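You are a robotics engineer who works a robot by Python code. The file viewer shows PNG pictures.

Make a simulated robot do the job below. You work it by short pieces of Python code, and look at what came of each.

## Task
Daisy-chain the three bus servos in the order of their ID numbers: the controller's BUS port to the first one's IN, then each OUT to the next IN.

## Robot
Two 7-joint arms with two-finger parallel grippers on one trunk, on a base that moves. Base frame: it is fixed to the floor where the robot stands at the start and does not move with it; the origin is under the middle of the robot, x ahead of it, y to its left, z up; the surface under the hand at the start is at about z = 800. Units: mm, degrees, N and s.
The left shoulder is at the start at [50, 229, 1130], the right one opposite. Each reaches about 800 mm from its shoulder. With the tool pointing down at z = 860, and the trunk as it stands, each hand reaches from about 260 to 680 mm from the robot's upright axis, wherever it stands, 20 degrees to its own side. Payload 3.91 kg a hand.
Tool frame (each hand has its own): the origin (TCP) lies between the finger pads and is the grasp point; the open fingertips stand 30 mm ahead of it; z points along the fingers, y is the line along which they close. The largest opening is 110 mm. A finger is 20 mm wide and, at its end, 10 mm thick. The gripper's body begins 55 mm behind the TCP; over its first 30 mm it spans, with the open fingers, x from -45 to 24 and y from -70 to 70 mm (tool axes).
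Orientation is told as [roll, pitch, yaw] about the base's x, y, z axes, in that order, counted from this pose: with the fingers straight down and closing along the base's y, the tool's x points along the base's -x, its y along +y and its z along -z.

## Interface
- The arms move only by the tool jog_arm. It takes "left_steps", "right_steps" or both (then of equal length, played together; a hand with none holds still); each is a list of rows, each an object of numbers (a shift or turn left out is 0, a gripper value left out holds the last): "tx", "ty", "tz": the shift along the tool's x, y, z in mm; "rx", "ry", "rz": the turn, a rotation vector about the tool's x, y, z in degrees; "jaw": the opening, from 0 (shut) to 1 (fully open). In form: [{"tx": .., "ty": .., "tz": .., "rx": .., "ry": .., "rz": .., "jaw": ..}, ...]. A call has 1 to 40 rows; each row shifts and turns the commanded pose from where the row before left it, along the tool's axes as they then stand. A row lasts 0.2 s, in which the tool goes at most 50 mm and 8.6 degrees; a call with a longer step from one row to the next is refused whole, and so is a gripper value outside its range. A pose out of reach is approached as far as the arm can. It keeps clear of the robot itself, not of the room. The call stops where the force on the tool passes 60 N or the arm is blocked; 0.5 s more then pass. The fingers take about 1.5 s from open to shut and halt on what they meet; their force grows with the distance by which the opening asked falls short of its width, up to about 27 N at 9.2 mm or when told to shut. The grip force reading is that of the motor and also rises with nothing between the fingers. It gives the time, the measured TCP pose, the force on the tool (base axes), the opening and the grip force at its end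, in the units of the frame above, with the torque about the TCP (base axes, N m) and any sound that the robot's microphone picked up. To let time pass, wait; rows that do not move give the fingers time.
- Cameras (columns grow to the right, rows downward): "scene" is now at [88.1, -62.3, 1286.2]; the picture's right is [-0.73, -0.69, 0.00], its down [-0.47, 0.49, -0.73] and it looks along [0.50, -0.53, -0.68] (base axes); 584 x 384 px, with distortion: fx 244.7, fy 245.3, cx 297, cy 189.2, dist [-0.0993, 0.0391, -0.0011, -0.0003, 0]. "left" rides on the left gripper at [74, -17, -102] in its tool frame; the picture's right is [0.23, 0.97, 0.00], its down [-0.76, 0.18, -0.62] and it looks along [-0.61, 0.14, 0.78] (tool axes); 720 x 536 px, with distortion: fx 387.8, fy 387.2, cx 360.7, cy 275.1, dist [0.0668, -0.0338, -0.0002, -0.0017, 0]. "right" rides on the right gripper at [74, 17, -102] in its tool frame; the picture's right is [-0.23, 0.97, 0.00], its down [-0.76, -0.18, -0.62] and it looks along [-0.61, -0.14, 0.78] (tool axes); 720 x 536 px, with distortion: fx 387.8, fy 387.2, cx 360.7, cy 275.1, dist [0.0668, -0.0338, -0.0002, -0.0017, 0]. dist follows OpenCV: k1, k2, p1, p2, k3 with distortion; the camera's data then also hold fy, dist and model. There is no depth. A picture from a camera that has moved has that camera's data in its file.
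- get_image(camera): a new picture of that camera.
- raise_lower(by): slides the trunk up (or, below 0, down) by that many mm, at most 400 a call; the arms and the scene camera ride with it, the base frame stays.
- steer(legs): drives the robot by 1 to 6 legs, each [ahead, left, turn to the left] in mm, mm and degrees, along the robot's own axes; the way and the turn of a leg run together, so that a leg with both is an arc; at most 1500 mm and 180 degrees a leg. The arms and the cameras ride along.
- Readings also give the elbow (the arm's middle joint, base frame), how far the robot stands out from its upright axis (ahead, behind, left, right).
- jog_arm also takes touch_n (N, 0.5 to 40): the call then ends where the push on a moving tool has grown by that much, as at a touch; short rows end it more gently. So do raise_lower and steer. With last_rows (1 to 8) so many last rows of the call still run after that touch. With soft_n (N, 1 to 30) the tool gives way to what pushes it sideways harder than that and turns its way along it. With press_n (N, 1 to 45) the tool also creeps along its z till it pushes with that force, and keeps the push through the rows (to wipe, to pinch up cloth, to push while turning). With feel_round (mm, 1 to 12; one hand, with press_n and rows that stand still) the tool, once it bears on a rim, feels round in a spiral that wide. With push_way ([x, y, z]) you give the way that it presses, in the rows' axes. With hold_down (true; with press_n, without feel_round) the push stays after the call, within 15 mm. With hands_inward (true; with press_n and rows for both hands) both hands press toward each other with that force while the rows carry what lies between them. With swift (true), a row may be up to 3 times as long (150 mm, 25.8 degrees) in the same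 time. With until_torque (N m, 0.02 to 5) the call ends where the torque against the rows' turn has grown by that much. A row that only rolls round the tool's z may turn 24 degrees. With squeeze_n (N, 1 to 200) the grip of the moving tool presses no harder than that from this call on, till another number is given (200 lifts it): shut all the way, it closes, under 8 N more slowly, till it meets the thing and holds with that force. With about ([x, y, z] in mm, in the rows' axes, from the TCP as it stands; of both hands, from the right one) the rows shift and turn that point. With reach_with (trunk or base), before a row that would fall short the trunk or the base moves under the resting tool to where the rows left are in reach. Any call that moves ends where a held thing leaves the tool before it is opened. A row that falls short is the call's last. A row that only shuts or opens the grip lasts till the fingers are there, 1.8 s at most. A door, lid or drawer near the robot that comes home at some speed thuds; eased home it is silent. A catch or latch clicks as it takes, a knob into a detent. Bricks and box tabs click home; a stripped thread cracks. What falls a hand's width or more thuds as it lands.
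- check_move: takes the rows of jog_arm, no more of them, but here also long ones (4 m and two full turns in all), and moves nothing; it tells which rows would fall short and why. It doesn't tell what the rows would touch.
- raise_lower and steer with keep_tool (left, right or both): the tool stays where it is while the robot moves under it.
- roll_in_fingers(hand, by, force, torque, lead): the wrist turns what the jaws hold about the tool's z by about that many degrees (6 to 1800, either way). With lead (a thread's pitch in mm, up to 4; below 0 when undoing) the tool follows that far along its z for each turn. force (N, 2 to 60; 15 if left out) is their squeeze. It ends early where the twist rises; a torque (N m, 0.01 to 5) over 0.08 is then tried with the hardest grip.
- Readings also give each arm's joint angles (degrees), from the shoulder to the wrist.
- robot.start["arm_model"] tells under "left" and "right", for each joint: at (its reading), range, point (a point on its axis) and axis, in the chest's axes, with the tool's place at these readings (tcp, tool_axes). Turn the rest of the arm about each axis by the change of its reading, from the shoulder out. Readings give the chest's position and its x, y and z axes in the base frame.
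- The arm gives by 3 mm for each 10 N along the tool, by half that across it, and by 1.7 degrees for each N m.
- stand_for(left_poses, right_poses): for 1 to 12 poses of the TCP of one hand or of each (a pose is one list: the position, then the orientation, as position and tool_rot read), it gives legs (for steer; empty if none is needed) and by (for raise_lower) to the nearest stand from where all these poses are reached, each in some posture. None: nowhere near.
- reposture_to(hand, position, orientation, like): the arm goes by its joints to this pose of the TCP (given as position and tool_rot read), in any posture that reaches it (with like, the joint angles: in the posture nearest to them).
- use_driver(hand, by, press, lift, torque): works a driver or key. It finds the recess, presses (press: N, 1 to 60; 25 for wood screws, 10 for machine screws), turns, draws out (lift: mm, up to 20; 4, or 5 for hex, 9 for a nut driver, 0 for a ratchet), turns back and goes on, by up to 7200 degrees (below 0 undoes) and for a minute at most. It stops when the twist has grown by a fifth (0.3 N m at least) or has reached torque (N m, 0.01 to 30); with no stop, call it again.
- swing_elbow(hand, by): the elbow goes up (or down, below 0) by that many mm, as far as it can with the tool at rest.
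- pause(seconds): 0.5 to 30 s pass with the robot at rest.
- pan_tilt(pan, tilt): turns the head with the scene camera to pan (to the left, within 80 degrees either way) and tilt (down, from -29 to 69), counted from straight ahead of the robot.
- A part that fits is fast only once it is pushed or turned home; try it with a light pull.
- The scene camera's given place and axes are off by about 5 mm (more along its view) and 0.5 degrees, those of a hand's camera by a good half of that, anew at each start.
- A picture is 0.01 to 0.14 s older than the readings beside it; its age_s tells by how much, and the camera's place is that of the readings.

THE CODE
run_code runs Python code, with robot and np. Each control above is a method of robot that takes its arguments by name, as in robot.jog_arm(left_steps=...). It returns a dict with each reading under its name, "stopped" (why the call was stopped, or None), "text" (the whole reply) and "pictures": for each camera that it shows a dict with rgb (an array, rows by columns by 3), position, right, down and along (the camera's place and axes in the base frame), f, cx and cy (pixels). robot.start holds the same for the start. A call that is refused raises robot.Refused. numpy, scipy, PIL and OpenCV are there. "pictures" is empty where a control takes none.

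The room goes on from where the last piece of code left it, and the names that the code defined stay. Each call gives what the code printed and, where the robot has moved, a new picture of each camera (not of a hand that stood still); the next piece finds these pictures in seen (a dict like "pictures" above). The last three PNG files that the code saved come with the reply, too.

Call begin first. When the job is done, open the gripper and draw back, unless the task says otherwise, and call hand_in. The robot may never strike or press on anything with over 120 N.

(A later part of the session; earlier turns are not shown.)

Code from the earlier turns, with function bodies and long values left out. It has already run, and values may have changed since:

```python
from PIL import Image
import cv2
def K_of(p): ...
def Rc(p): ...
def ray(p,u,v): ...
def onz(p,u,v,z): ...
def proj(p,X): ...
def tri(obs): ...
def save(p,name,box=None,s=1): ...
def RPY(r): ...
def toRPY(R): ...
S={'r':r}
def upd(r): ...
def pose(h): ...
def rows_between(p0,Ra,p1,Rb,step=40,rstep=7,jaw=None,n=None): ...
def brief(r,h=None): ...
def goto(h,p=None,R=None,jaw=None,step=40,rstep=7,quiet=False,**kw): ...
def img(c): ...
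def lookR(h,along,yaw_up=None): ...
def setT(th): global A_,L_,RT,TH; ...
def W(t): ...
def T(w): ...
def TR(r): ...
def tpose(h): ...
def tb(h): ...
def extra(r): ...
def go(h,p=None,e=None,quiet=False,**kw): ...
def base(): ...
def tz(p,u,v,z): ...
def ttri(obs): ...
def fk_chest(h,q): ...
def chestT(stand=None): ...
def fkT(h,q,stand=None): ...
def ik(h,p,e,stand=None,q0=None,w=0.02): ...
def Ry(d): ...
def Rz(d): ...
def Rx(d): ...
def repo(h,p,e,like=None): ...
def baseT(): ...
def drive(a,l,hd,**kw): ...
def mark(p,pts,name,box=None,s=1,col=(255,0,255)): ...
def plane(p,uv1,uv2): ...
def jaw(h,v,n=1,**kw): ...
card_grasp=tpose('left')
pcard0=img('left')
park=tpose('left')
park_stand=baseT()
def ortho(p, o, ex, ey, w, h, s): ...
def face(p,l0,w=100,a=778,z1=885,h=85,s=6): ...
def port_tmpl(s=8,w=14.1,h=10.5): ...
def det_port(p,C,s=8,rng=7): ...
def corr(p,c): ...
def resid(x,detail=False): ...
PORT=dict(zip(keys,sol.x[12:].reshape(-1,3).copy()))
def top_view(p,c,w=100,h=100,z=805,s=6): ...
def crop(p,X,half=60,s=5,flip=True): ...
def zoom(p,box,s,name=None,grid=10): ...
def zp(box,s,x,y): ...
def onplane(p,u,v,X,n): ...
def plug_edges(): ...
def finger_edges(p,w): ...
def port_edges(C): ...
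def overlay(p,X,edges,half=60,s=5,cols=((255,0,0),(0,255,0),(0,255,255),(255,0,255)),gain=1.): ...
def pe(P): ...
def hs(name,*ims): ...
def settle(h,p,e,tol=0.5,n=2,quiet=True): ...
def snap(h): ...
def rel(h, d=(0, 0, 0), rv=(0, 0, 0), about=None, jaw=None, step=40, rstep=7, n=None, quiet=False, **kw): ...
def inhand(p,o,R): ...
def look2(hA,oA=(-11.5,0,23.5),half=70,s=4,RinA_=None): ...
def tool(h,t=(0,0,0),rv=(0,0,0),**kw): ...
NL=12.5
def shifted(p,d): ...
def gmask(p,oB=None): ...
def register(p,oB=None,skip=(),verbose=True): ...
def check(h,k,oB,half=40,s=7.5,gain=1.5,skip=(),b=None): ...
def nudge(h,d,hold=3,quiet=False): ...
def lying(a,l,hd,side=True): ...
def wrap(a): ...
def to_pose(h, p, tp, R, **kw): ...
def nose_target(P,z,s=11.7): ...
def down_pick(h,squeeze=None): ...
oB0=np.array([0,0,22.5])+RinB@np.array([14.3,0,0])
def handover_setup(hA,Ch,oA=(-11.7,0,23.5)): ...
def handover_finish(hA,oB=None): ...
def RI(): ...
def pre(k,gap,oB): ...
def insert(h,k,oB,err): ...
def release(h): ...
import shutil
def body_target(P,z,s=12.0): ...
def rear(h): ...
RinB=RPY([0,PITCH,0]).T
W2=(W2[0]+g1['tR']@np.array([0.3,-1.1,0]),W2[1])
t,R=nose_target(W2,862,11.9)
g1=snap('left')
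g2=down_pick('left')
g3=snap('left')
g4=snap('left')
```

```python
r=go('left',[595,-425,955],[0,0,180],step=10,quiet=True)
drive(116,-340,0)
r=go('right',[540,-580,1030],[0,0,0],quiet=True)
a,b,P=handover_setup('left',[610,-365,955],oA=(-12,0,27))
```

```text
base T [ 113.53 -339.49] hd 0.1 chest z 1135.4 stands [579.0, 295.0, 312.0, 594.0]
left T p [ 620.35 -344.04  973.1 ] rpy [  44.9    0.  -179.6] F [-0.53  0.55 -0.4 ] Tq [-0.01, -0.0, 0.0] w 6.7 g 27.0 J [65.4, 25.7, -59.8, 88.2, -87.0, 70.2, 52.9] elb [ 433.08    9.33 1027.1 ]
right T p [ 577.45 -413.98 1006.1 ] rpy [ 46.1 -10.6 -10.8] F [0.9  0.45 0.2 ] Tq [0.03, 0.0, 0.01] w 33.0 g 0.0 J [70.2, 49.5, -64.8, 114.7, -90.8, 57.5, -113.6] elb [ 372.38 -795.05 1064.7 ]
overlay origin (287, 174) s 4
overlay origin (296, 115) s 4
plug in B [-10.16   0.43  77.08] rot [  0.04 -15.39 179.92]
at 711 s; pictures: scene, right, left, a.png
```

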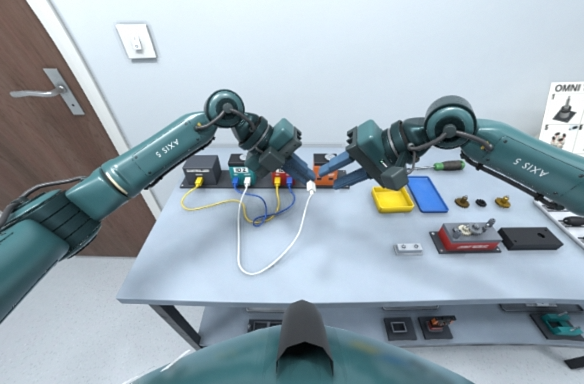

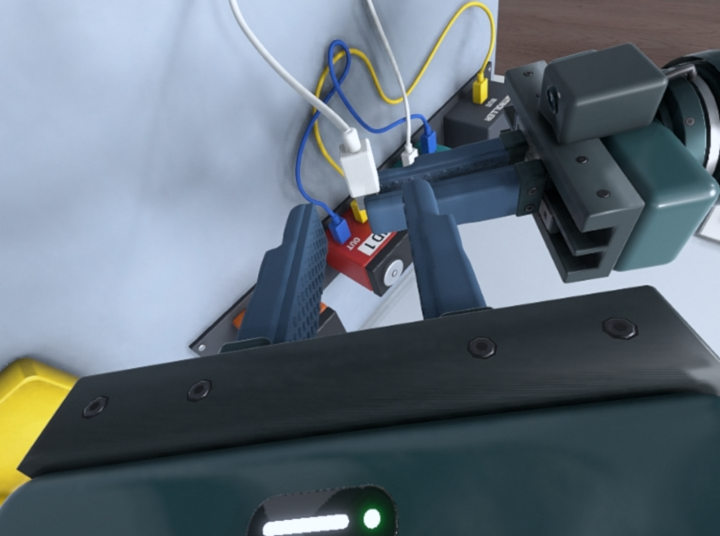

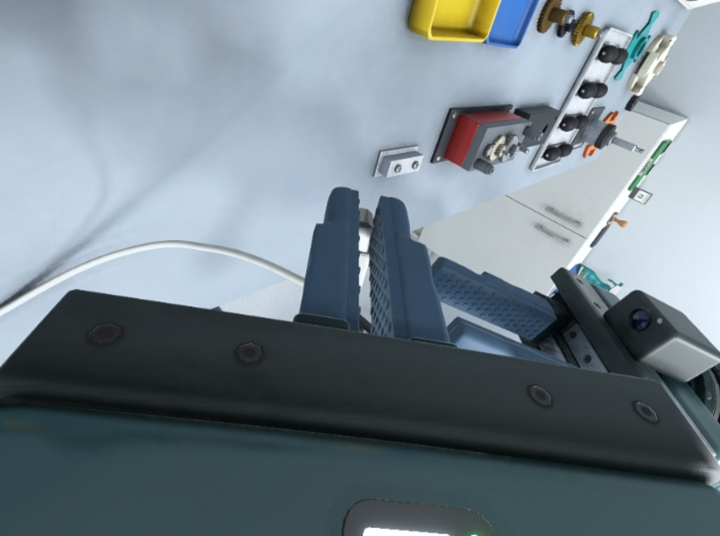

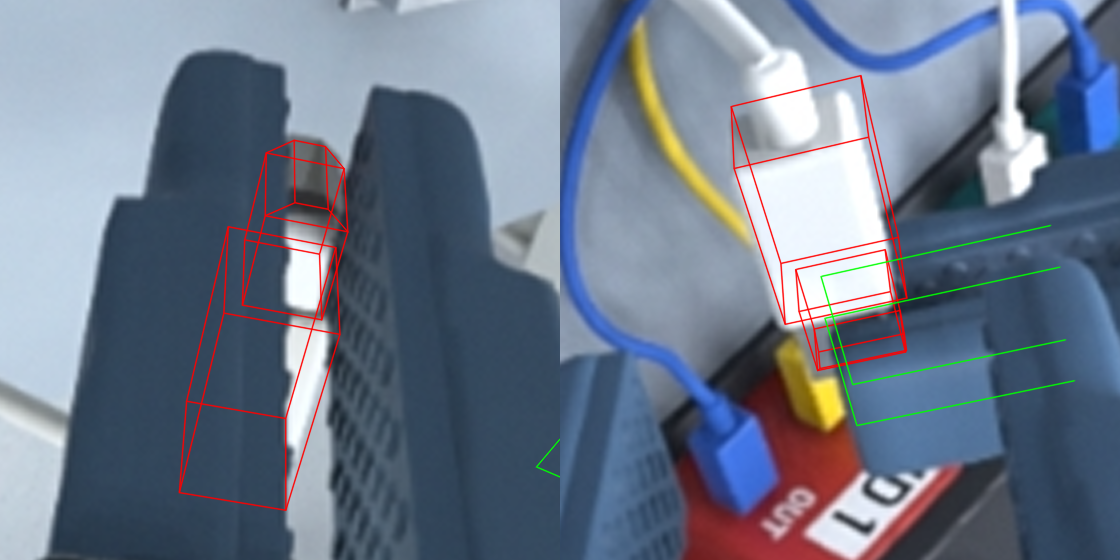

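```python
r=tool('right',[2.0,-0.6,51.6],jaw=0.27,step=8,touch_n=4)
b=snap('right')
P=inhand(b,oB0,RinB); hs('b.png',overlay(b,P[0],[pe(P),finger_edges(b,b['w'])],70,5))
```

```text
right T p [ 587.94 -378.95  968.7 ] rpy [ 46.1 -10.6 -10.8] F [ 0.44 -0.58 -0.4 ] Tq [0.01, -0.02, -0.05] w 29.6 g 0.1 J [67.6, 43.1, -68.3, 111.1, -98.0, 54.3, -111.4] elb [ 387.29 -765.07 1043.5 ]
overlay origin (299, 177) s 5
at 714 s; pictures: scene, right, b.png
```

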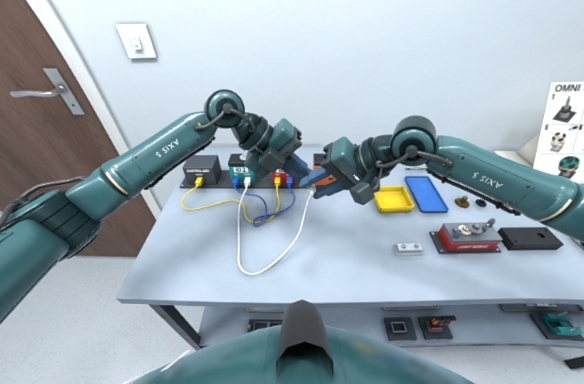

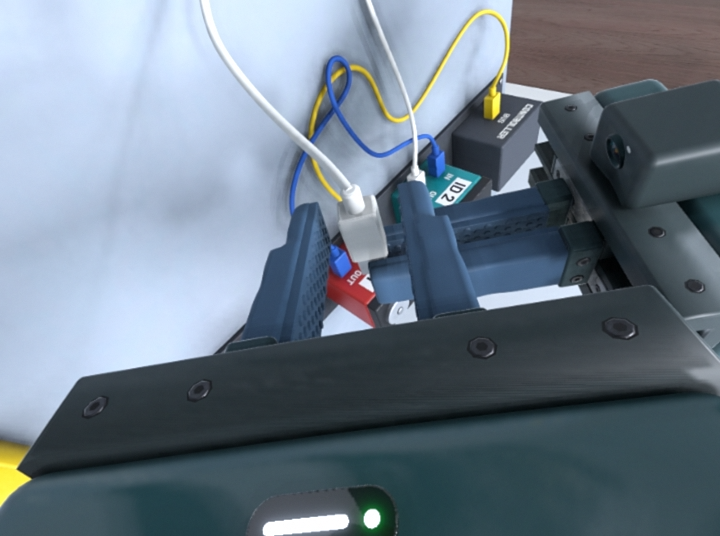

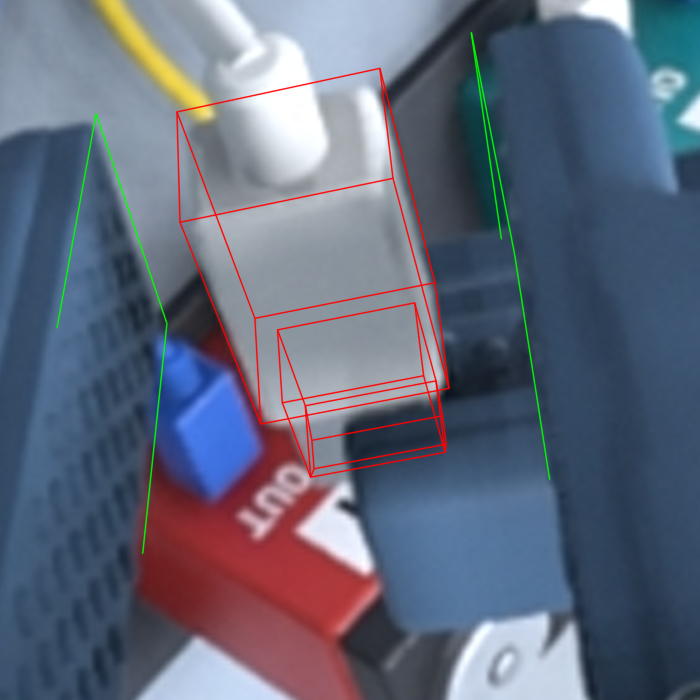

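```python
oB=np.array([-14.3,0.3,25.2])
a,b=handover_finish('left',oB)
shutil.copy('a.png','b.png')
r=go('left',[520,-110,1030],[0,0,120],jaw=0.2,quiet=True)
r=go('right',pre('3IN',40,oB)+[0,0,60],RI(),step=10)
r=go('right',pre('3IN',9,oB),RI(),step=6,touch_n=4)
b,P=check('right','3IN',oB,skip=('1IN','BUS','1OUT','2IN','2OUT'),gain=1.1)
```

```text
right T p [ 588.01 -379.14  968.6 ] rpy [ 46.1 -10.6 -10.8] F [ 0.32 -0.84 -0.9 ] Tq [-0.01, -0.0, 0.0] w 13.8 g 26.7 J [67.6, 43.1, -68.3, 111.0, -98.0, 54.3, -111.4] elb [ 387.29 -765.07 1043.5 ]
left T p [ 620.52 -343.66  973.3 ] rpy [  44.8   -0.1 -179.5] F [-0.09 -0.04  0.4 ] Tq [-0.04, -0.03, 0.0] w 40.0 g 0.0 J [66.4, 25.6, -59.3, 88.3, -86.7, 71.3, 53.6] elb [ 430.84    9.01 1024.1 ]
overlay origin (301, 131) s 5
overlay origin (310, 190) s 5
right T p [ 700.71 -402.32  911.7 ] rpy [ -0.2 -15.   -0.1] F [ 0.67 -0.06  0.  ] Tq [0.0, 0.02, 0.01] w 13.8 g 26.8 J [83.0, 16.8, -86.4, 73.0, -109.5, 81.4, -122.9] elb [ 467.36 -640.07 1099.6 ]
right T p [ 730.03 -398.3   853.3 ] rpy [ -0.1 -15.   -0.1] F [ 0.22 -0.02  0.1 ] Tq [-0.04, 0.02, -0.01] w 13.8 g 26.2 J [78.3, 10.9, -88.5, 58.8, -111.3, 73.8, -129.3] elb [ 468.43 -605.89 1074.1 ]
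reg shift [-0.01  0.34 -0.17] {'3IN': (np.float64(0.99), 1480)}
tip-port [-8.52  1.6   0.71] rpy [ -0.19 -15.04  -0.16]
overlay origin (336, 233) s 7.5
at 725 s; pictures: scene, right, left, b.png, a.png
```

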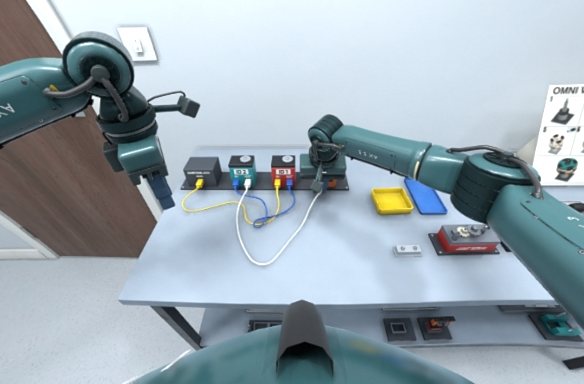

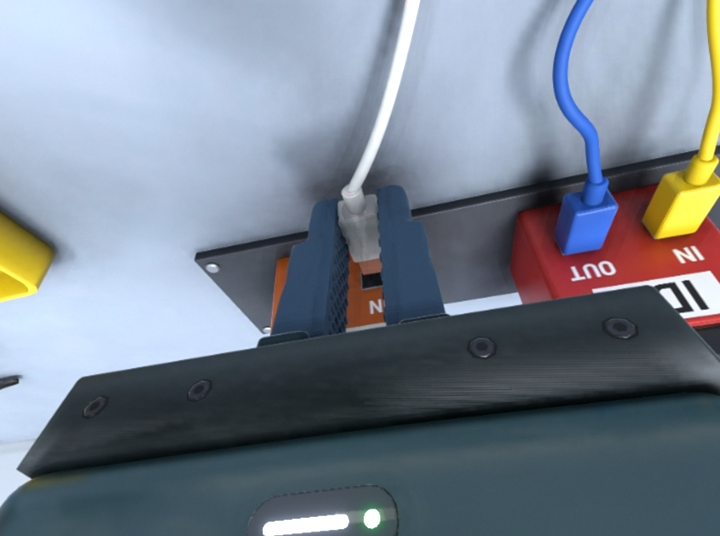

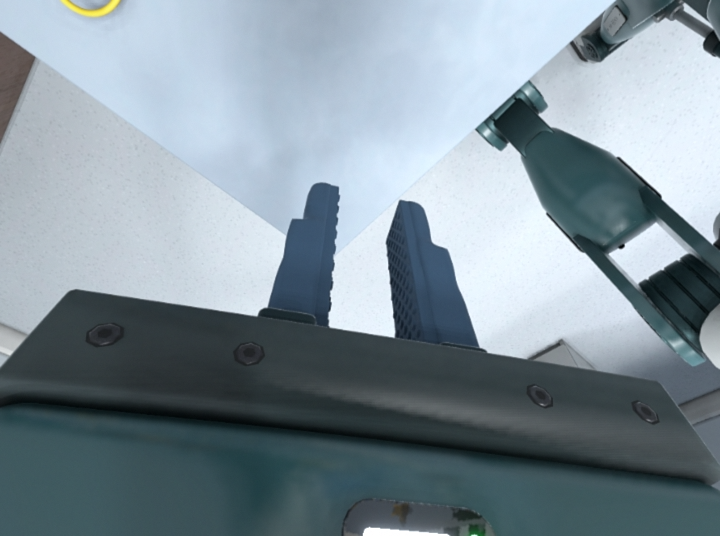

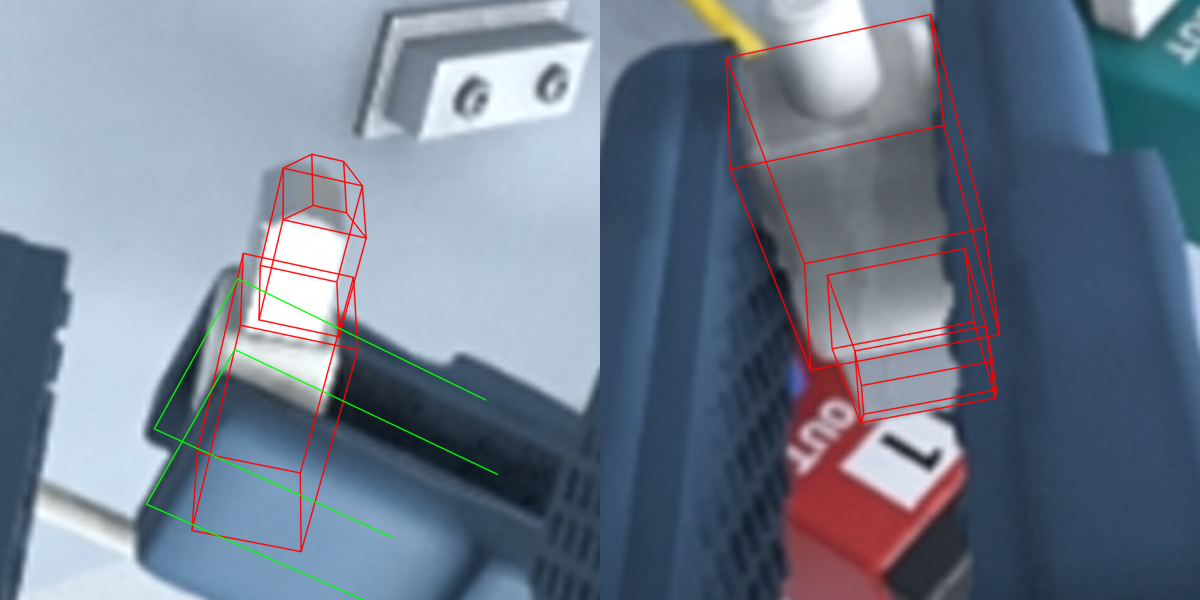

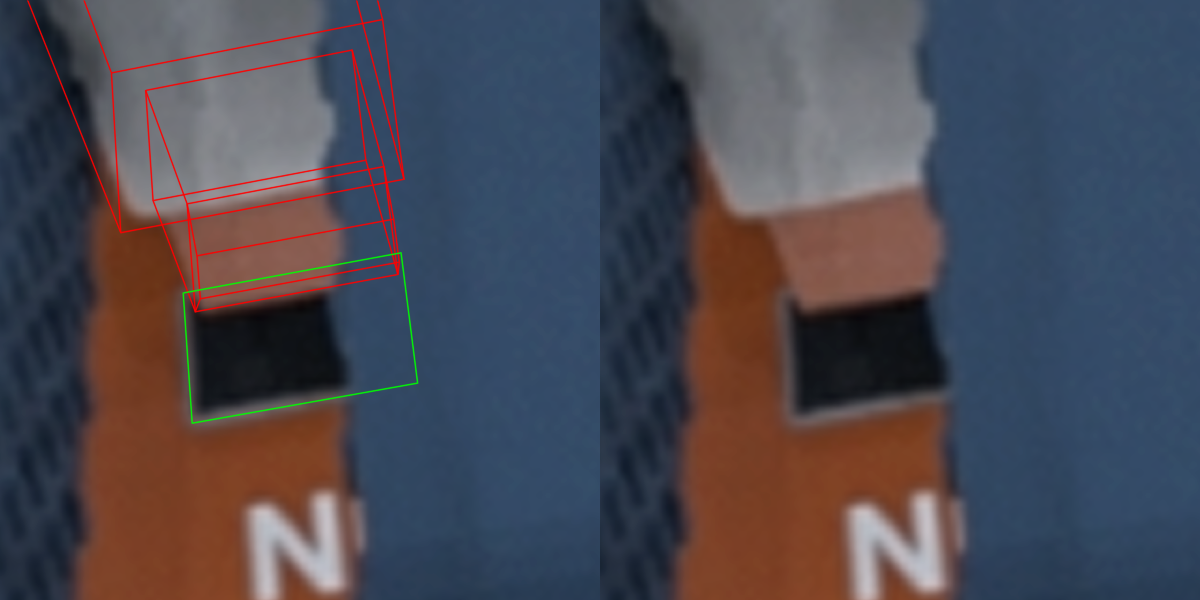

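```python
r=rel('right',[2,-1.75,-0.4],quiet=True)
b,P=check('right','3IN',oB,skip=('1IN','BUS','1OUT','2IN','2OUT'),gain=1.1)
err=P[0]+P[1][:,0]*NL-PORT['3IN']+[0,0.15,-0.2]
if abs(err[1])<1.0 and abs(err[2])<1.5: sn,F=insert('right','3IN',oB,err)
```

```text
reg shift [ 0.26 -2.08 -0.59] {'3IN': (np.float64(0.99), 1150)}
tip-port [-5.   -0.62 -0.55] rpy [ -0.17 -14.99  -0.1 ]
overlay origin (337, 231) s 7.5
cmd 0 tip [-3.09  0.87  2.72] F [0.1  0.57 0.  ] []
cmd 1 tip [-0.66  0.95  1.92] F [-0.06 -0.67  0.3 ] []
cmd 2 tip [-0.54  1.21  0.12] F [ 0.37  0.14 -0.4 ] []
cmd 3 tip [-0.05  0.22  0.82] F [-1.3   0.03 -1.1 ] []
cmd 4 tip [0.52 0.03 0.76] F [-1.62 -0.52 -0.1 ] []
cmd 5 tip [2.08 1.27 1.36] F [-2.94 -0.71 -1.3 ] []
cmd 6 tip [ 3.28 -0.24 -0.44] F [-3.39 -1.2  -0.6 ] []
cmd 7 tip [ 5.03 -0.32  1.36] F [-3.1  -0.02 -1.1 ] []
cmd 8 tip [ 4.84 -0.3   1.12] F [-2.89 -0.58 -1.2 ] []
cmd 9 tip [ 5.31 -0.21  1.06] F [-5.46 -1.68  0.2 ] []
cmd 10 tip [5.92 0.94 0.86] F [-5.28 -1.61  0.1 ] []
cmd 11 tip [ 7.56 -0.49  1.44] F [-8.04 -1.39  0.5 ] []
cmd 12 tip [ 8.17 -0.4   1.5 ] F [-8.91 -2.47  0.5 ] []
cmd 13 tip [ 8.45 -0.44  1.55] F [-10.33  -1.84  -0.3 ] []
cmd 14 tip [8.59 0.49 1.09] F [-8.41 -1.53 -0.6 ] []
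cmd 15 tip [10.    0.81  0.75] F [-8.39  0.08 -0.6 ] ['heard: snap']
cmd 16 tip [12.21  1.02  0.45] F [-8.92 -0.76  0.7 ] []
cmd 17 tip [12.31  1.    0.55] F [-10.49  -1.69   0.9 ] []
cmd 18 tip [12.31  0.91  0.49] F [-13.56  -1.8    0.1 ] []
cmd 19 tip [12.36  0.9   0.53] F [-14.67  -1.16   0.  ] []
cmd 20 tip [12.42  0.93  0.57] F [-18.83  -2.87   1.6 ] []
at 742 s; pictures: scene, right, a.png
```

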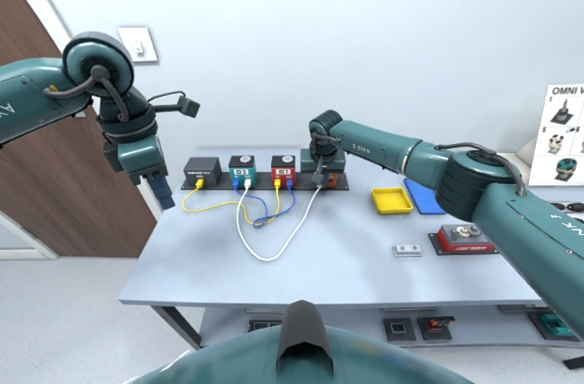

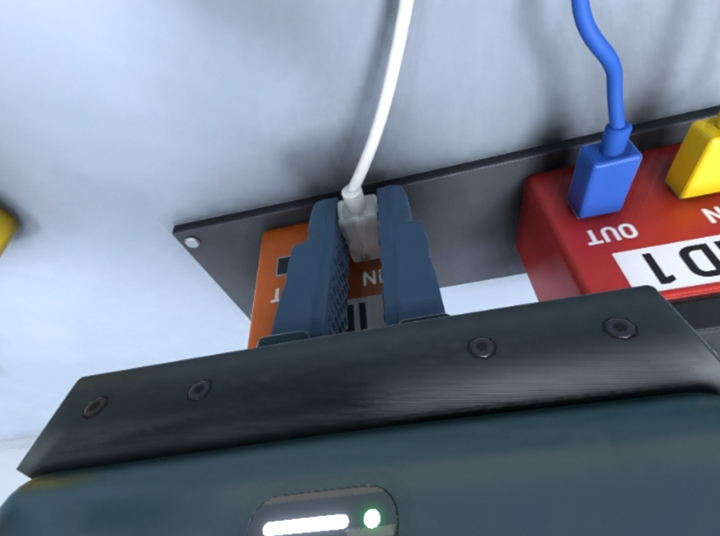

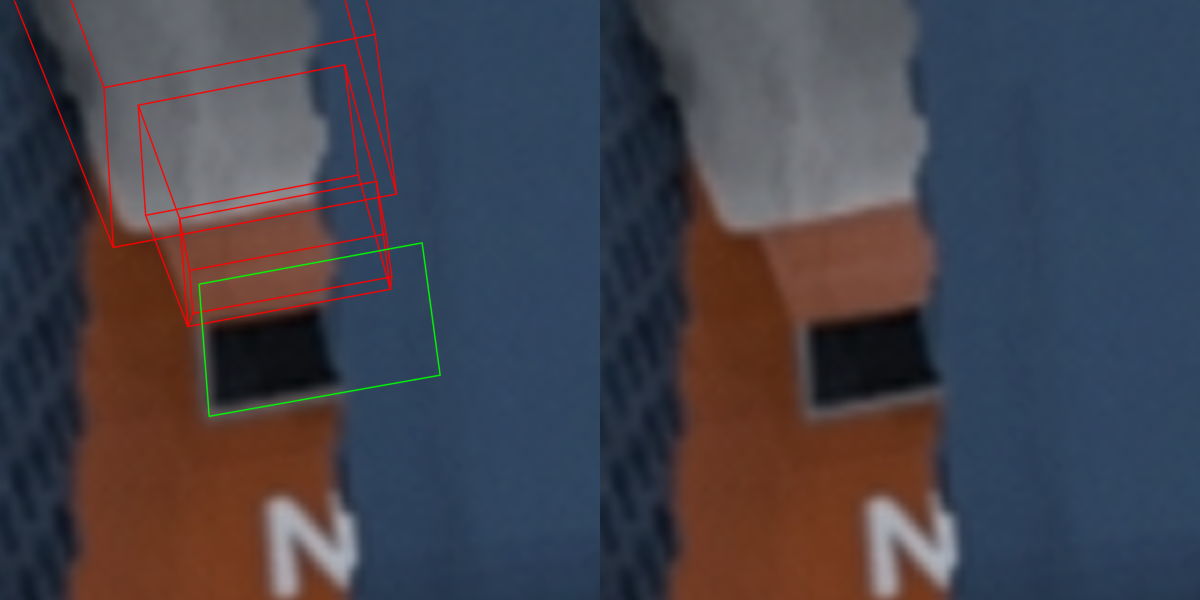

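```python
release('right')
r=go('right',[700,-375,905],[0,-10,0],jaw=1.0,quiet=True)
b=snap('right')
i1=overlay(b,PORT['3IN']+[-10,0,0],[pe((PORT['3IN'],np.eye(3)))],60,5)
Image.fromarray(i1).save('b.png')
r=go('right',[620,-270,1060],[0,15,0],jaw=1.0)
m1=snap('right')
def gridmap(p,name,c=(630,-260),w=640,h=420,z=802,s=1.9):
    im=top_view(p,c,w,h,z,s).copy()
    for a in range(450,840,50):
        y=int((c[0]+h/2-a)*s); cv2.line(im,(0,y),(im.shape[1],y),(255,0,0),1); cv2.putText(im,str(a),(2,y-2),0,.45,(255,0,0),1)
    for l in range(-550,60,50):
        x=int((c[1]+w/2-l)*s); cv2.line(im,(x,0),(x,im.shape[0]),(255,0,0),1); cv2.putText(im,str(l),(x+2,12),0,.45,(255,0,0),1)
    Image.fromarray(im).save(name)
gridmap(m1,'a.png')
```

```text
pull [ 1.52  4.12 -0.6 ] moved [-0.47 -0.18 -0.6 ]
right T p [ 750.74 -401.13  853.1 ] rpy [ -0.1 -15.5  -0. ] F [ 0.35 -0.62  0.2 ] Tq [0.01, 0.0, -0.03] w 24.0 g 0.0 J [78.5, 8.0, -88.0, 51.1, -110.2, 72.3, -134.3] elb [ 470.79 -593.4  1070.4 ]
right T p [ 738.05 -400.45  900.8 ] rpy [ -0.1 -15.5  -0. ] F [0.69 0.16 0.4 ] Tq [0.0, -0.01, 0.04] w 24.0 g 0.1 J [82.8, 11.6, -86.9, 59.7, -108.6, 77.8, -130.6] elb [ 471.81 -609.94 1096.4 ]
overlay origin (281, 188) s 5
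right T p [ 620.09 -269.76 1060.2 ] rpy [-0.1 14.7 -0.3] F [ 0.37 -0.39  0.5 ] Tq [0.02, 0.02, -0.01] w 110.2 g 0.1 J [100.4, -12.9, -83.5, 35.0, -75.8, 110.0, -128.0] elb [ 457.04 -478.34 1187.6 ]
at 757 s; pictures: scene, right, b.png, a.png
```

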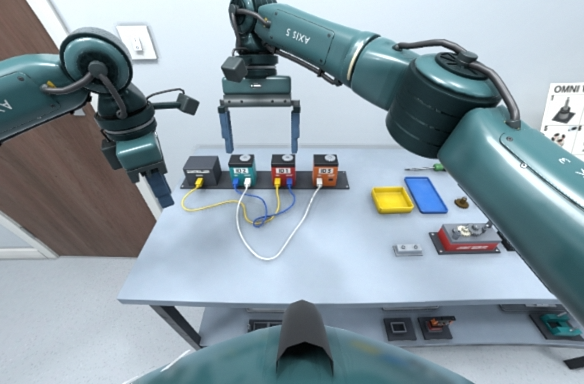

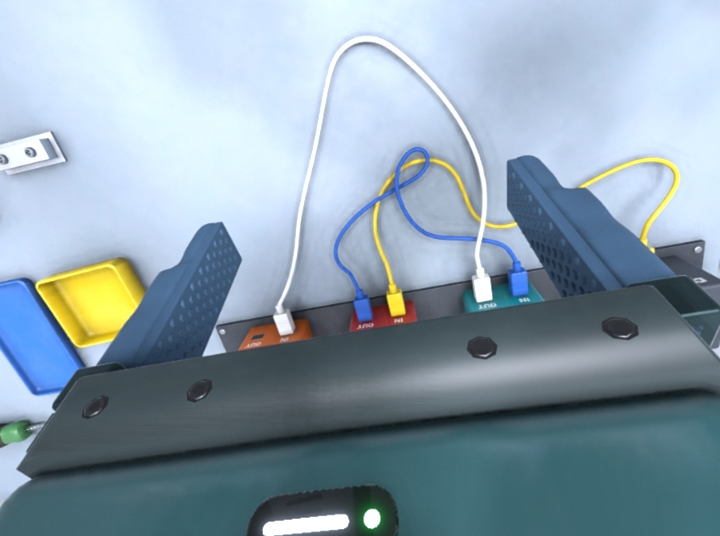

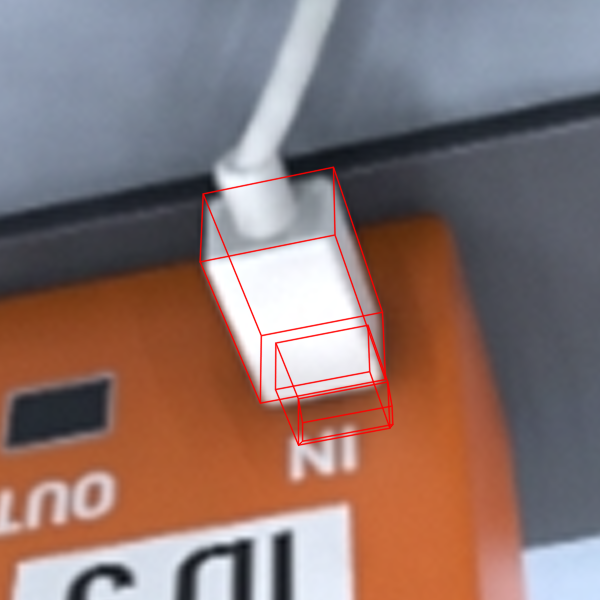

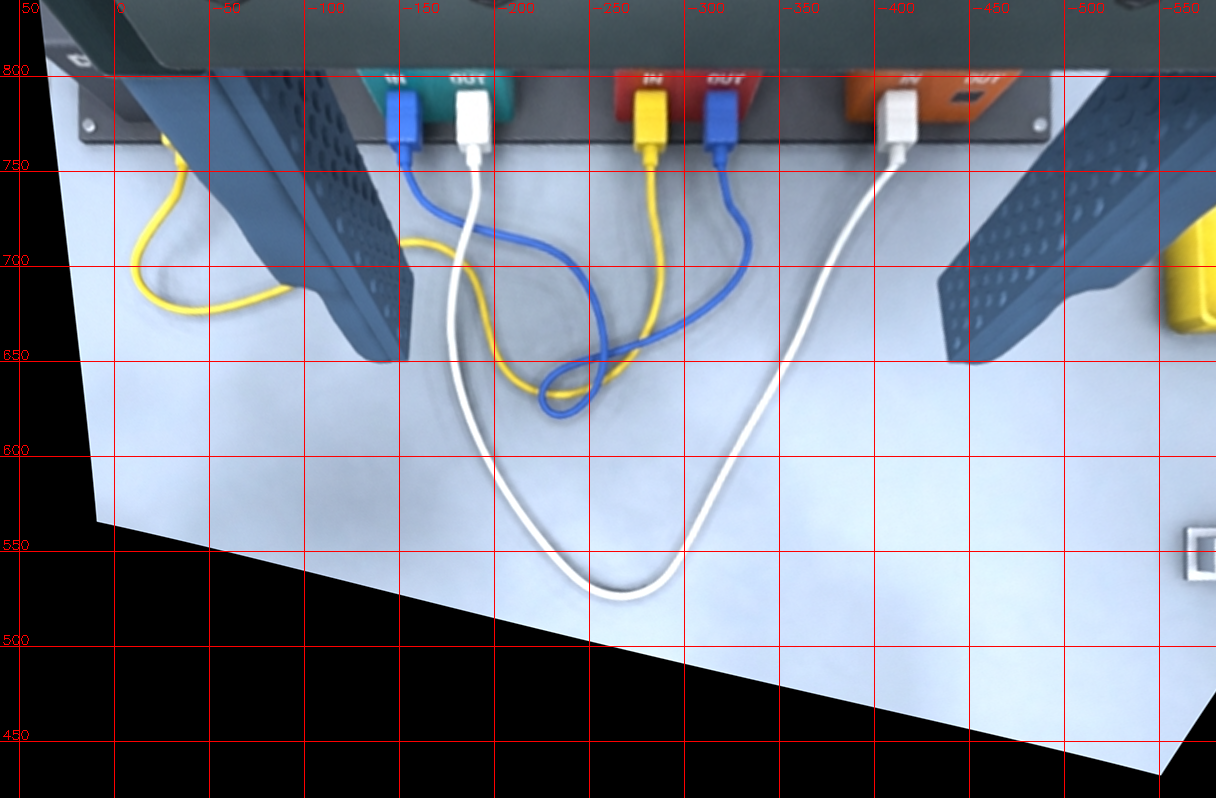

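```python
r=upd(robot.pause(seconds=0.5)); base(); tb('left'); tb('right')
r=go('right',[450,-600,1070],[0,0,0],jaw=0.5,quiet=True)
r=upd(robot.raise_lower(by=1277-S['r']['chest position'][2])); extra(r); base()
drive(-150,-400,0)
a0,l0,h0=baseT()
r=go('right',[a0+200,l0-440,1230],[0,0,-10])
r=go('left',[a0+280,l0+440,1210],[0,0,150],jaw=0.4)
r=upd(robot.swing_elbow(hand='left',by=30)); tb('left'); extra(r)
drive(-250,-680,0)
drive(-380,-680,120)
r=upd(robot.pan_tilt(pan=45,tilt=30)); tb('left')
```

```text
base T [ 113.46 -339.31] hd 0.1 chest z 1132.1 stands [606.0, 295.0, 537.0, 295.0]
left T p [ 520.37 -109.4  1027.5 ] rpy [  0.4   0.3 120.3] F [-0.05 -0.98  0.5 ] Tq [-0.01, -0.0, 0.04] w 22.1 g 0.1 J [88.6, 54.5, -71.9, 114.5, -83.2, 105.5, 1.2] elb [ 363.42  132.08 1134.6 ]
right T p [ 619.26 -270.4  1060.5 ] rpy [-0.  14.6 -0.3] F [-0.39  0.17  0.5 ] Tq [0.04, 0.04, -0.01] w 110.2 g 0.1 J [100.3, -12.8, -83.4, 35.3, -75.8, 109.9, -127.8] elb [ 456.43 -479.54 1186.  ]
base T [ 113.46 -339.31] hd 0.1 chest z 1275.0 stands [482.0, 295.0, 538.0, 569.0]
base T [-145.54 -396.16] hd -0.2 chest z 1274.7 stands [481.0, 295.0, 538.0, 568.0]
right T p [  56.22 -836.55 1228.  ] rpy [-0.1 -0.2 -9.7] F [0.47 0.72 0.  ] Tq [0.01, -0.01, 0.05] w 54.6 g 0.1 J [95.4, 112.1, -62.9, 130.2, -69.8, 115.3, -148.4] elb [-200.32 -920.32 1281.6 ]
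left T p [ 133.36   42.99 1210.5 ] rpy [  0.1   0.1 149.9] F [-0.27  0.97 -0.1 ] Tq [0.02, -0.02, -0.01] w 44.1 g 0.1 J [84.5, 100.3, -61.7, 121.4, -76.6, 108.8, -6.3] elb [-132.8   140.83 1297.7 ]
left T p [ 133.4   42.9 1210.8] rpy [  0.1   0.1 149.9] F [-0.08  1.04 -0.7 ] Tq [-0.05, 0.02, -0.03] w 44.1 g 0.1 J [65.8, 102.9, -45.8, 121.3, -74.3, 104.5, -7.5] elb [-138.66  137.4  1318.4 ]
base T [-255.68 -677.68] hd 0.1 chest z 1283.9 stands [377.0, 295.0, 598.0, 586.0]
base T [-379.19 -678.71] hd 119.3 chest z 1284.2 stands [377.0, 295.0, 598.0, 586.0]
left T p [-898.56 -651.35 1209.3 ] rpy [  0.2   0.2 -90.7] F [ 0.55  0.53 -0.1 ] Tq [0.0, 0.0, -0.02] w 44.1 g 0.2 J [66.0, 103.0, -45.9, 121.2, -74.3, 104.5, -7.6] elb [-846.5  -939.32 1319.1 ]
at 782 s; pictures: scene, right, left
```

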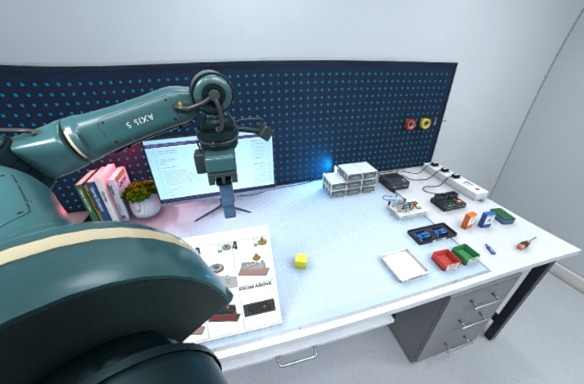

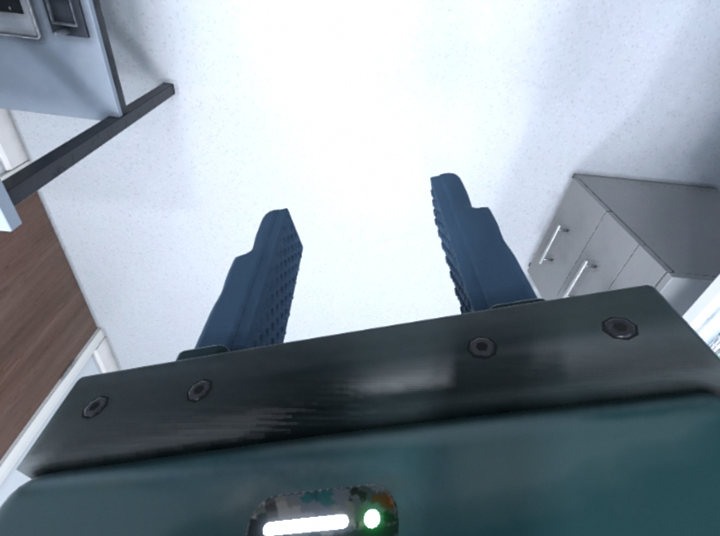

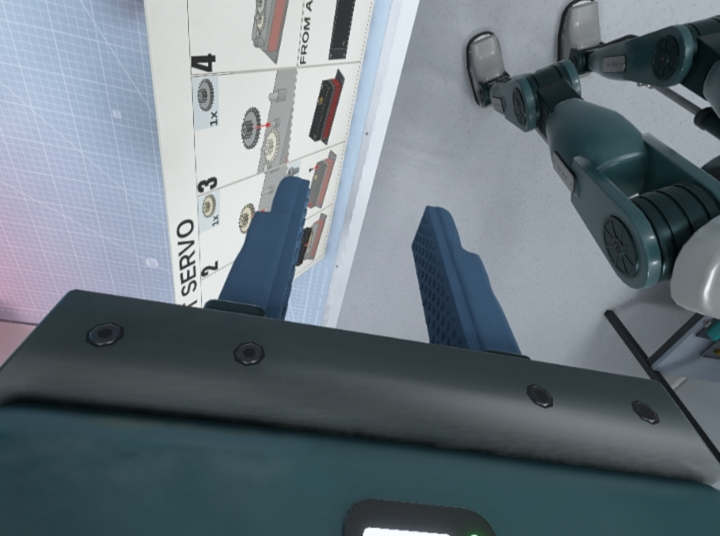

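```python
drive(park_stand[0],park_stand[1],park_stand[2])
Rp=RPY(park[1]); pp=park[0]
r=go('left',[-1044,-772,1168],[0,0,-90],jaw=0.3)
r=go('left',pp-Rp[:,2]*90,Rp,step=15)
r=go('left',pp-Rp[:,2]*58,Rp,step=8,touch_n=3)
c1=snap('left')
topE=pp-Rp[:,2]*15
mark(c1,[topE+[0,d,0] for d in range(-100,101,20)],'a.png',(200,0,560,340),3)
```

```text
base T [-463.3  -680.19] hd 119.7 chest z 1283.3 stands [377.0, 295.0, 598.0, 586.0]
left T p [-1041.34  -771.61  1168.9 ] rpy [  0.1   0.2 -90.2] F [ 0.32  0.55 -0.6 ] Tq [-0.02, -0.02, 0.01] w 33.0 g 0.0 J [68.7, 122.7, -65.1, 114.8, -76.7, 91.2, -35.2] elb [ -853.73 -1006.42  1347.2 ]
left T p [-1076.88  -773.96  1078.9 ] rpy [ 29.5  -0.3 -90. ] F [ 0.21  0.29 -0.9 ] Tq [0.0, 0.0, 0.02] w 33.0 g 0.1 J [61.1, 103.5, -76.9, 82.5, -63.2, 99.3, -51.7] elb [-932.12 -942.99 1314.8 ]
left T p [-1061.33  -773.97  1050.5 ] rpy [ 30.1   0.  -90. ] F [-0.2   0.24  0.  ] Tq [0.03, 0.02, 0.0] w 33.0 g 0.1 J [59.1, 104.0, -81.3, 85.8, -61.5, 92.9, -52.1] elb [-931.76 -943.92 1315.5 ]
at 789 s; pictures: scene, right, left, a.png
```

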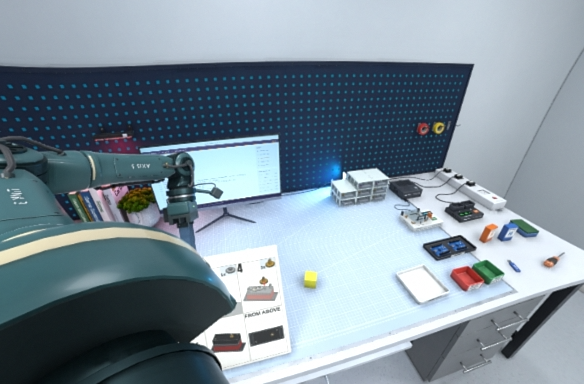

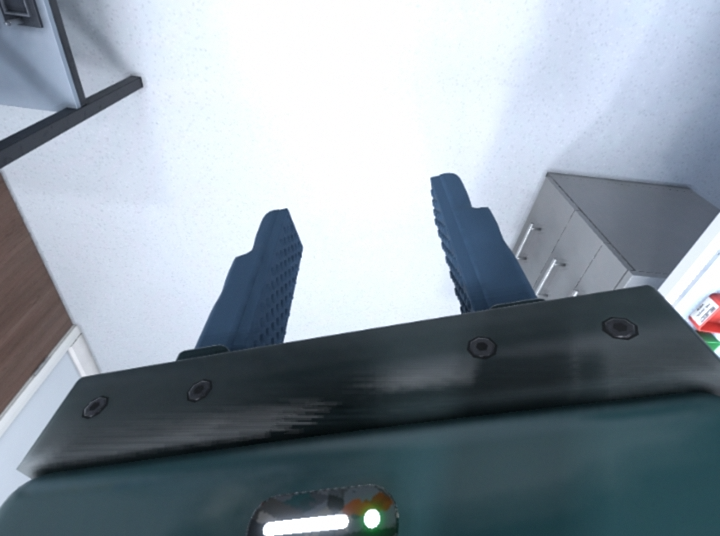

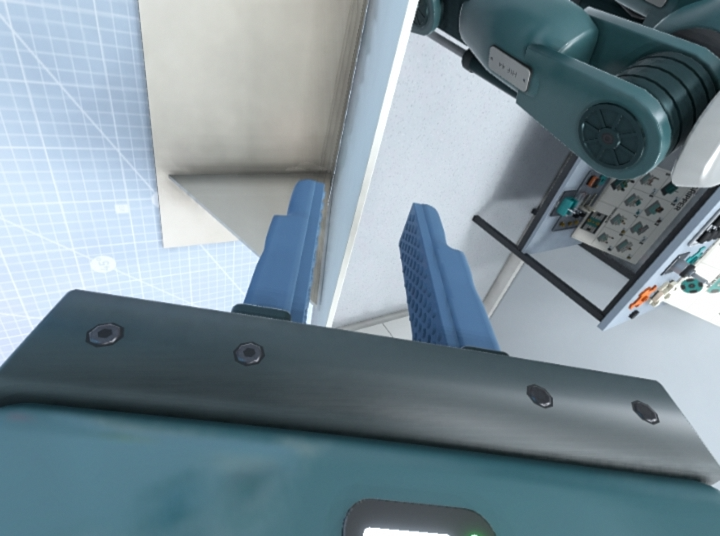

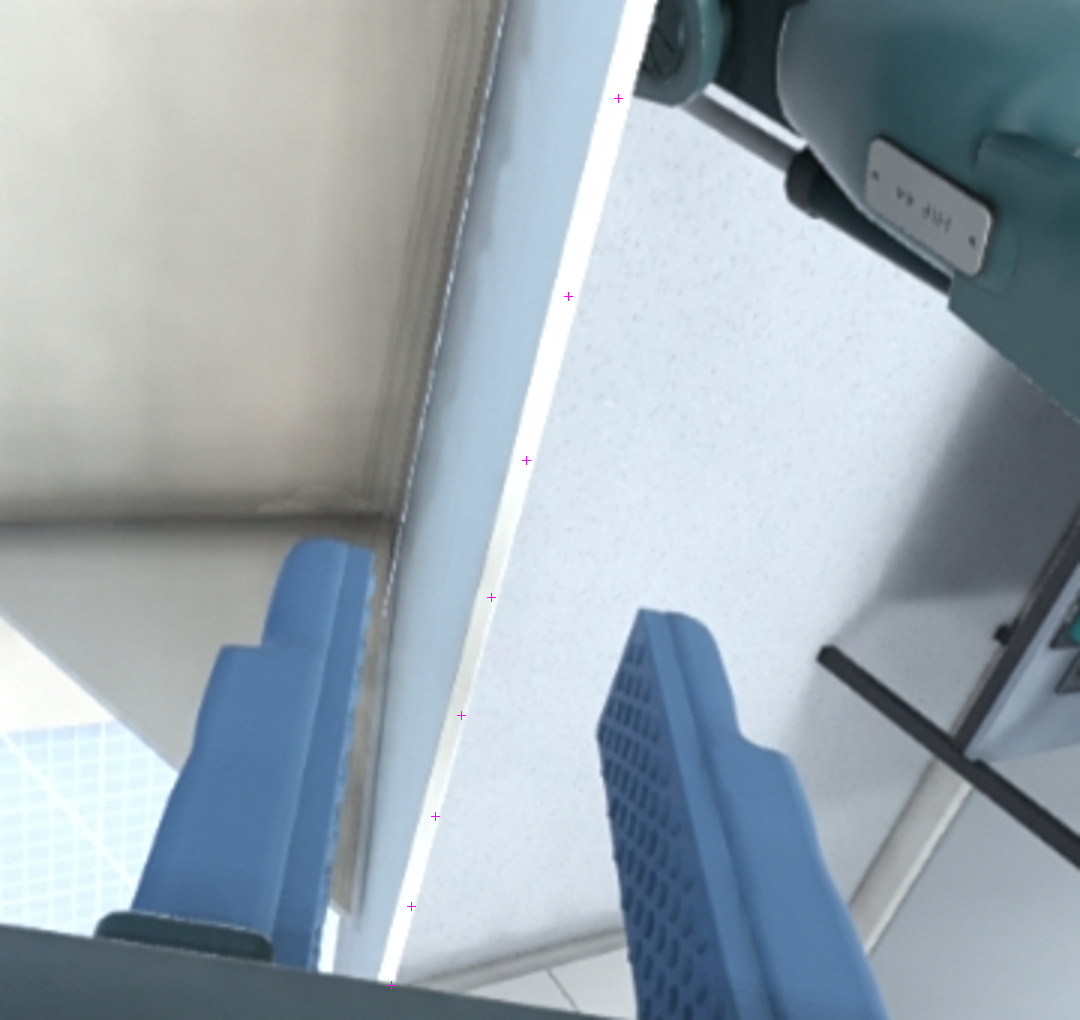

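```python
r=go('left',pp,Rp,step=8,touch_n=4)
r=jaw('left',0.0)
r=upd(robot.pause(seconds=0.5)); tb('left')
c2=img('left')
r=rel('left',[0,0,15],step=3,touch_n=8)
r=rel('left',[0,0,90],step=12)
c3=img('left')
hs('a.png',zoom(pcard0,(80,100,460,330),1.6),zoom(c3,(80,100,460,330),1.6))
```

```text
left T p [-1032.35  -772.97   997.6 ] rpy [ 29.9   0.1 -90.2] F [ 0.88  0.77 -0.3 ] Tq [-0.03, -0.02, 0.02] w 33.0 g 0.1 J [57.9, 103.9, -89.3, 91.1, -61.2, 82.0, -52.0] elb [-927.61 -944.67 1313.6 ]
left T p [-1032.    -773.05   997.8 ] rpy [ 29.8   0.2 -90.2] F [1.03 0.4  0.4 ] Tq [-0.03, -0.28, 0.05] w 2.6 g 26.9 J [57.9, 104.0, -89.3, 91.3, -61.1, 81.8, -52.0] elb [-931.59 -944.92 1314.5 ]
left T p [-1032.03  -772.95   997.8 ] rpy [ 29.8   0.2 -90.2] F [-0.47  1.21 -0.2 ] Tq [-0.01, -0.24, 0.05] w 2.6 g 26.8 J [57.9, 104.0, -89.3, 91.2, -61.1, 81.8, -52.0] elb [-931.59 -944.92 1314.5 ]
left T p [-1032.46  -772.69  1012.7 ] rpy [ 29.4   0.1 -90.2] F [-0.36 -0.46 -2.6 ] Tq [0.02, 0.15, 0.01] w 2.6 g 27.0 J [58.2, 105.4, -87.1, 92.5, -61.6, 84.0, -50.9] elb [-923.91 -945.93 1320.1 ]
left T p [-1032.    -773.58  1104.7 ] rpy [ 29.4   0.2 -90.2] F [ 0.38  0.68 -2.6 ] Tq [0.01, 0.17, 0.02] w 2.6 g 27.0 J [61.8, 111.0, -75.2, 95.8, -60.6, 98.5, -45.6] elb [-907.05 -968.25 1331.4 ]
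at 797 s; pictures: scene, left, a.png
```

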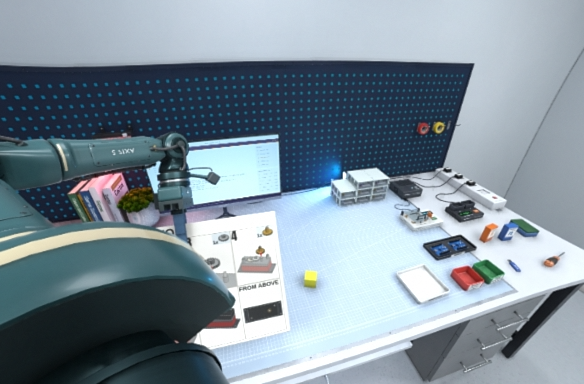

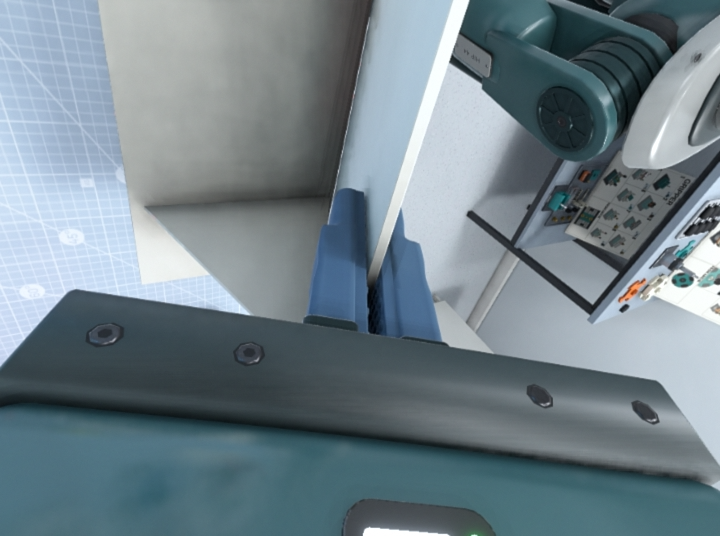

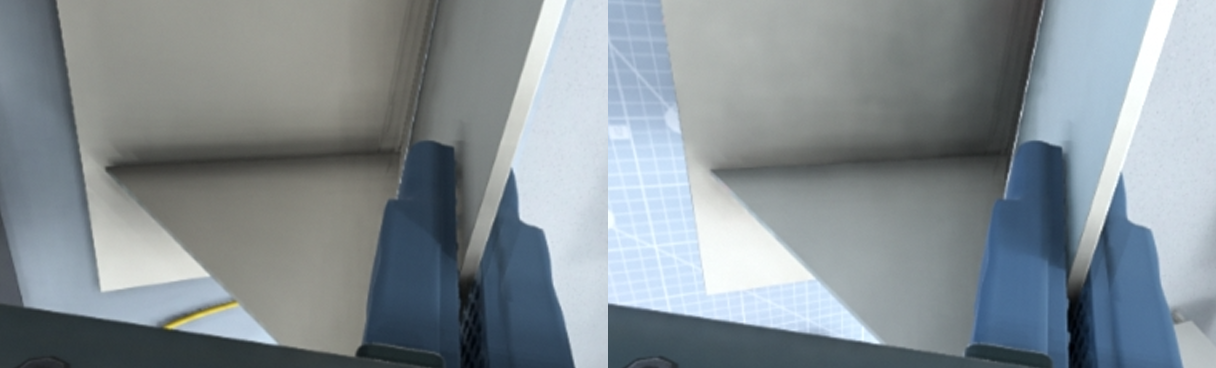

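```python
drive(-250,-402,baseT()[2])
r=upd(robot.steer(legs=[[0,0,-90],[0,0,-90]])); extra(r); base(); tb('left')
drive(-120,-402,-60)
Rc0=RPY(card_grasp[1]); print(card_grasp)
p_,_=tpose('left')
r=go('left',[p_[0]-75,-305,1095],Rc0,step=8)
drive(-40,-402,-60); tb('left'); tb('right')
r=upd(robot.pan_tilt(pan=50,tilt=45))
```

```text
base T [-253.86 -401.83] hd 119.9 chest z 1281.5 stands [326.0, 295.0, 671.0, 587.0]
base T [-250.71 -405.01] hd -59.4 chest z 1281.5 stands [326.0, 295.0, 671.0, 587.0]
left T p [ 315.88 -304.18 1103.3 ] rpy [29.5 -0.  90.9] F [-0.71 -0.38 -2.  ] Tq [0.01, -0.08, 0.02] w 2.6 g 27.2 J [61.8, 110.9, -75.2, 95.8, -60.6, 98.5, -45.5] elb [ 188.91 -109.86 1328.2 ]
base T [-120.62 -403.8 ] hd -59.7 chest z 1283.9 stands [326.0, 295.0, 671.0, 586.0]
(array([ 675.64, -305.13, 1049.5 ]), array([29.9, -0. , 89.9]))
left T p [ 373.13 -303.1  1096.5 ] rpy [29.9 -0.2 90.1] F [ 0.69  0.16 -3.6 ] Tq [0.02, -0.13, -0.03] w 2.6 g 27.1 J [61.3, 120.3, -78.9, 113.8, -58.8, 90.5, -39.9] elb [ 286.01  -86.22 1354.1 ]
base T [ -40.58 -397.35] hd -60.0 chest z 1283.3 stands [295.0, 295.0, 606.0, 586.0]
left T p [ 454.41 -303.46 1095.3 ] rpy [29.8 -0.3 89.8] F [ 0.29 -0.75 -1.8 ] Tq [-0.01, -0.14, 0.02] w 2.6 g 26.9 J [61.3, 120.3, -79.0, 113.9, -58.9, 90.4, -39.9] elb [ 364.84  -86.88 1354.5 ]
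right T p [-319.16 -794.57 1231.4 ] rpy [ -0.3  -0.2 -69.7] F [0.32 0.55 0.5 ] Tq [0.01, -0.03, 0.02] w 54.6 g 0.0 J [95.5, 111.7, -62.2, 130.0, -69.3, 116.0, -147.9] elb [-520.2  -618.54 1282.4 ]
at 817 s; pictures: scene, right, left
```

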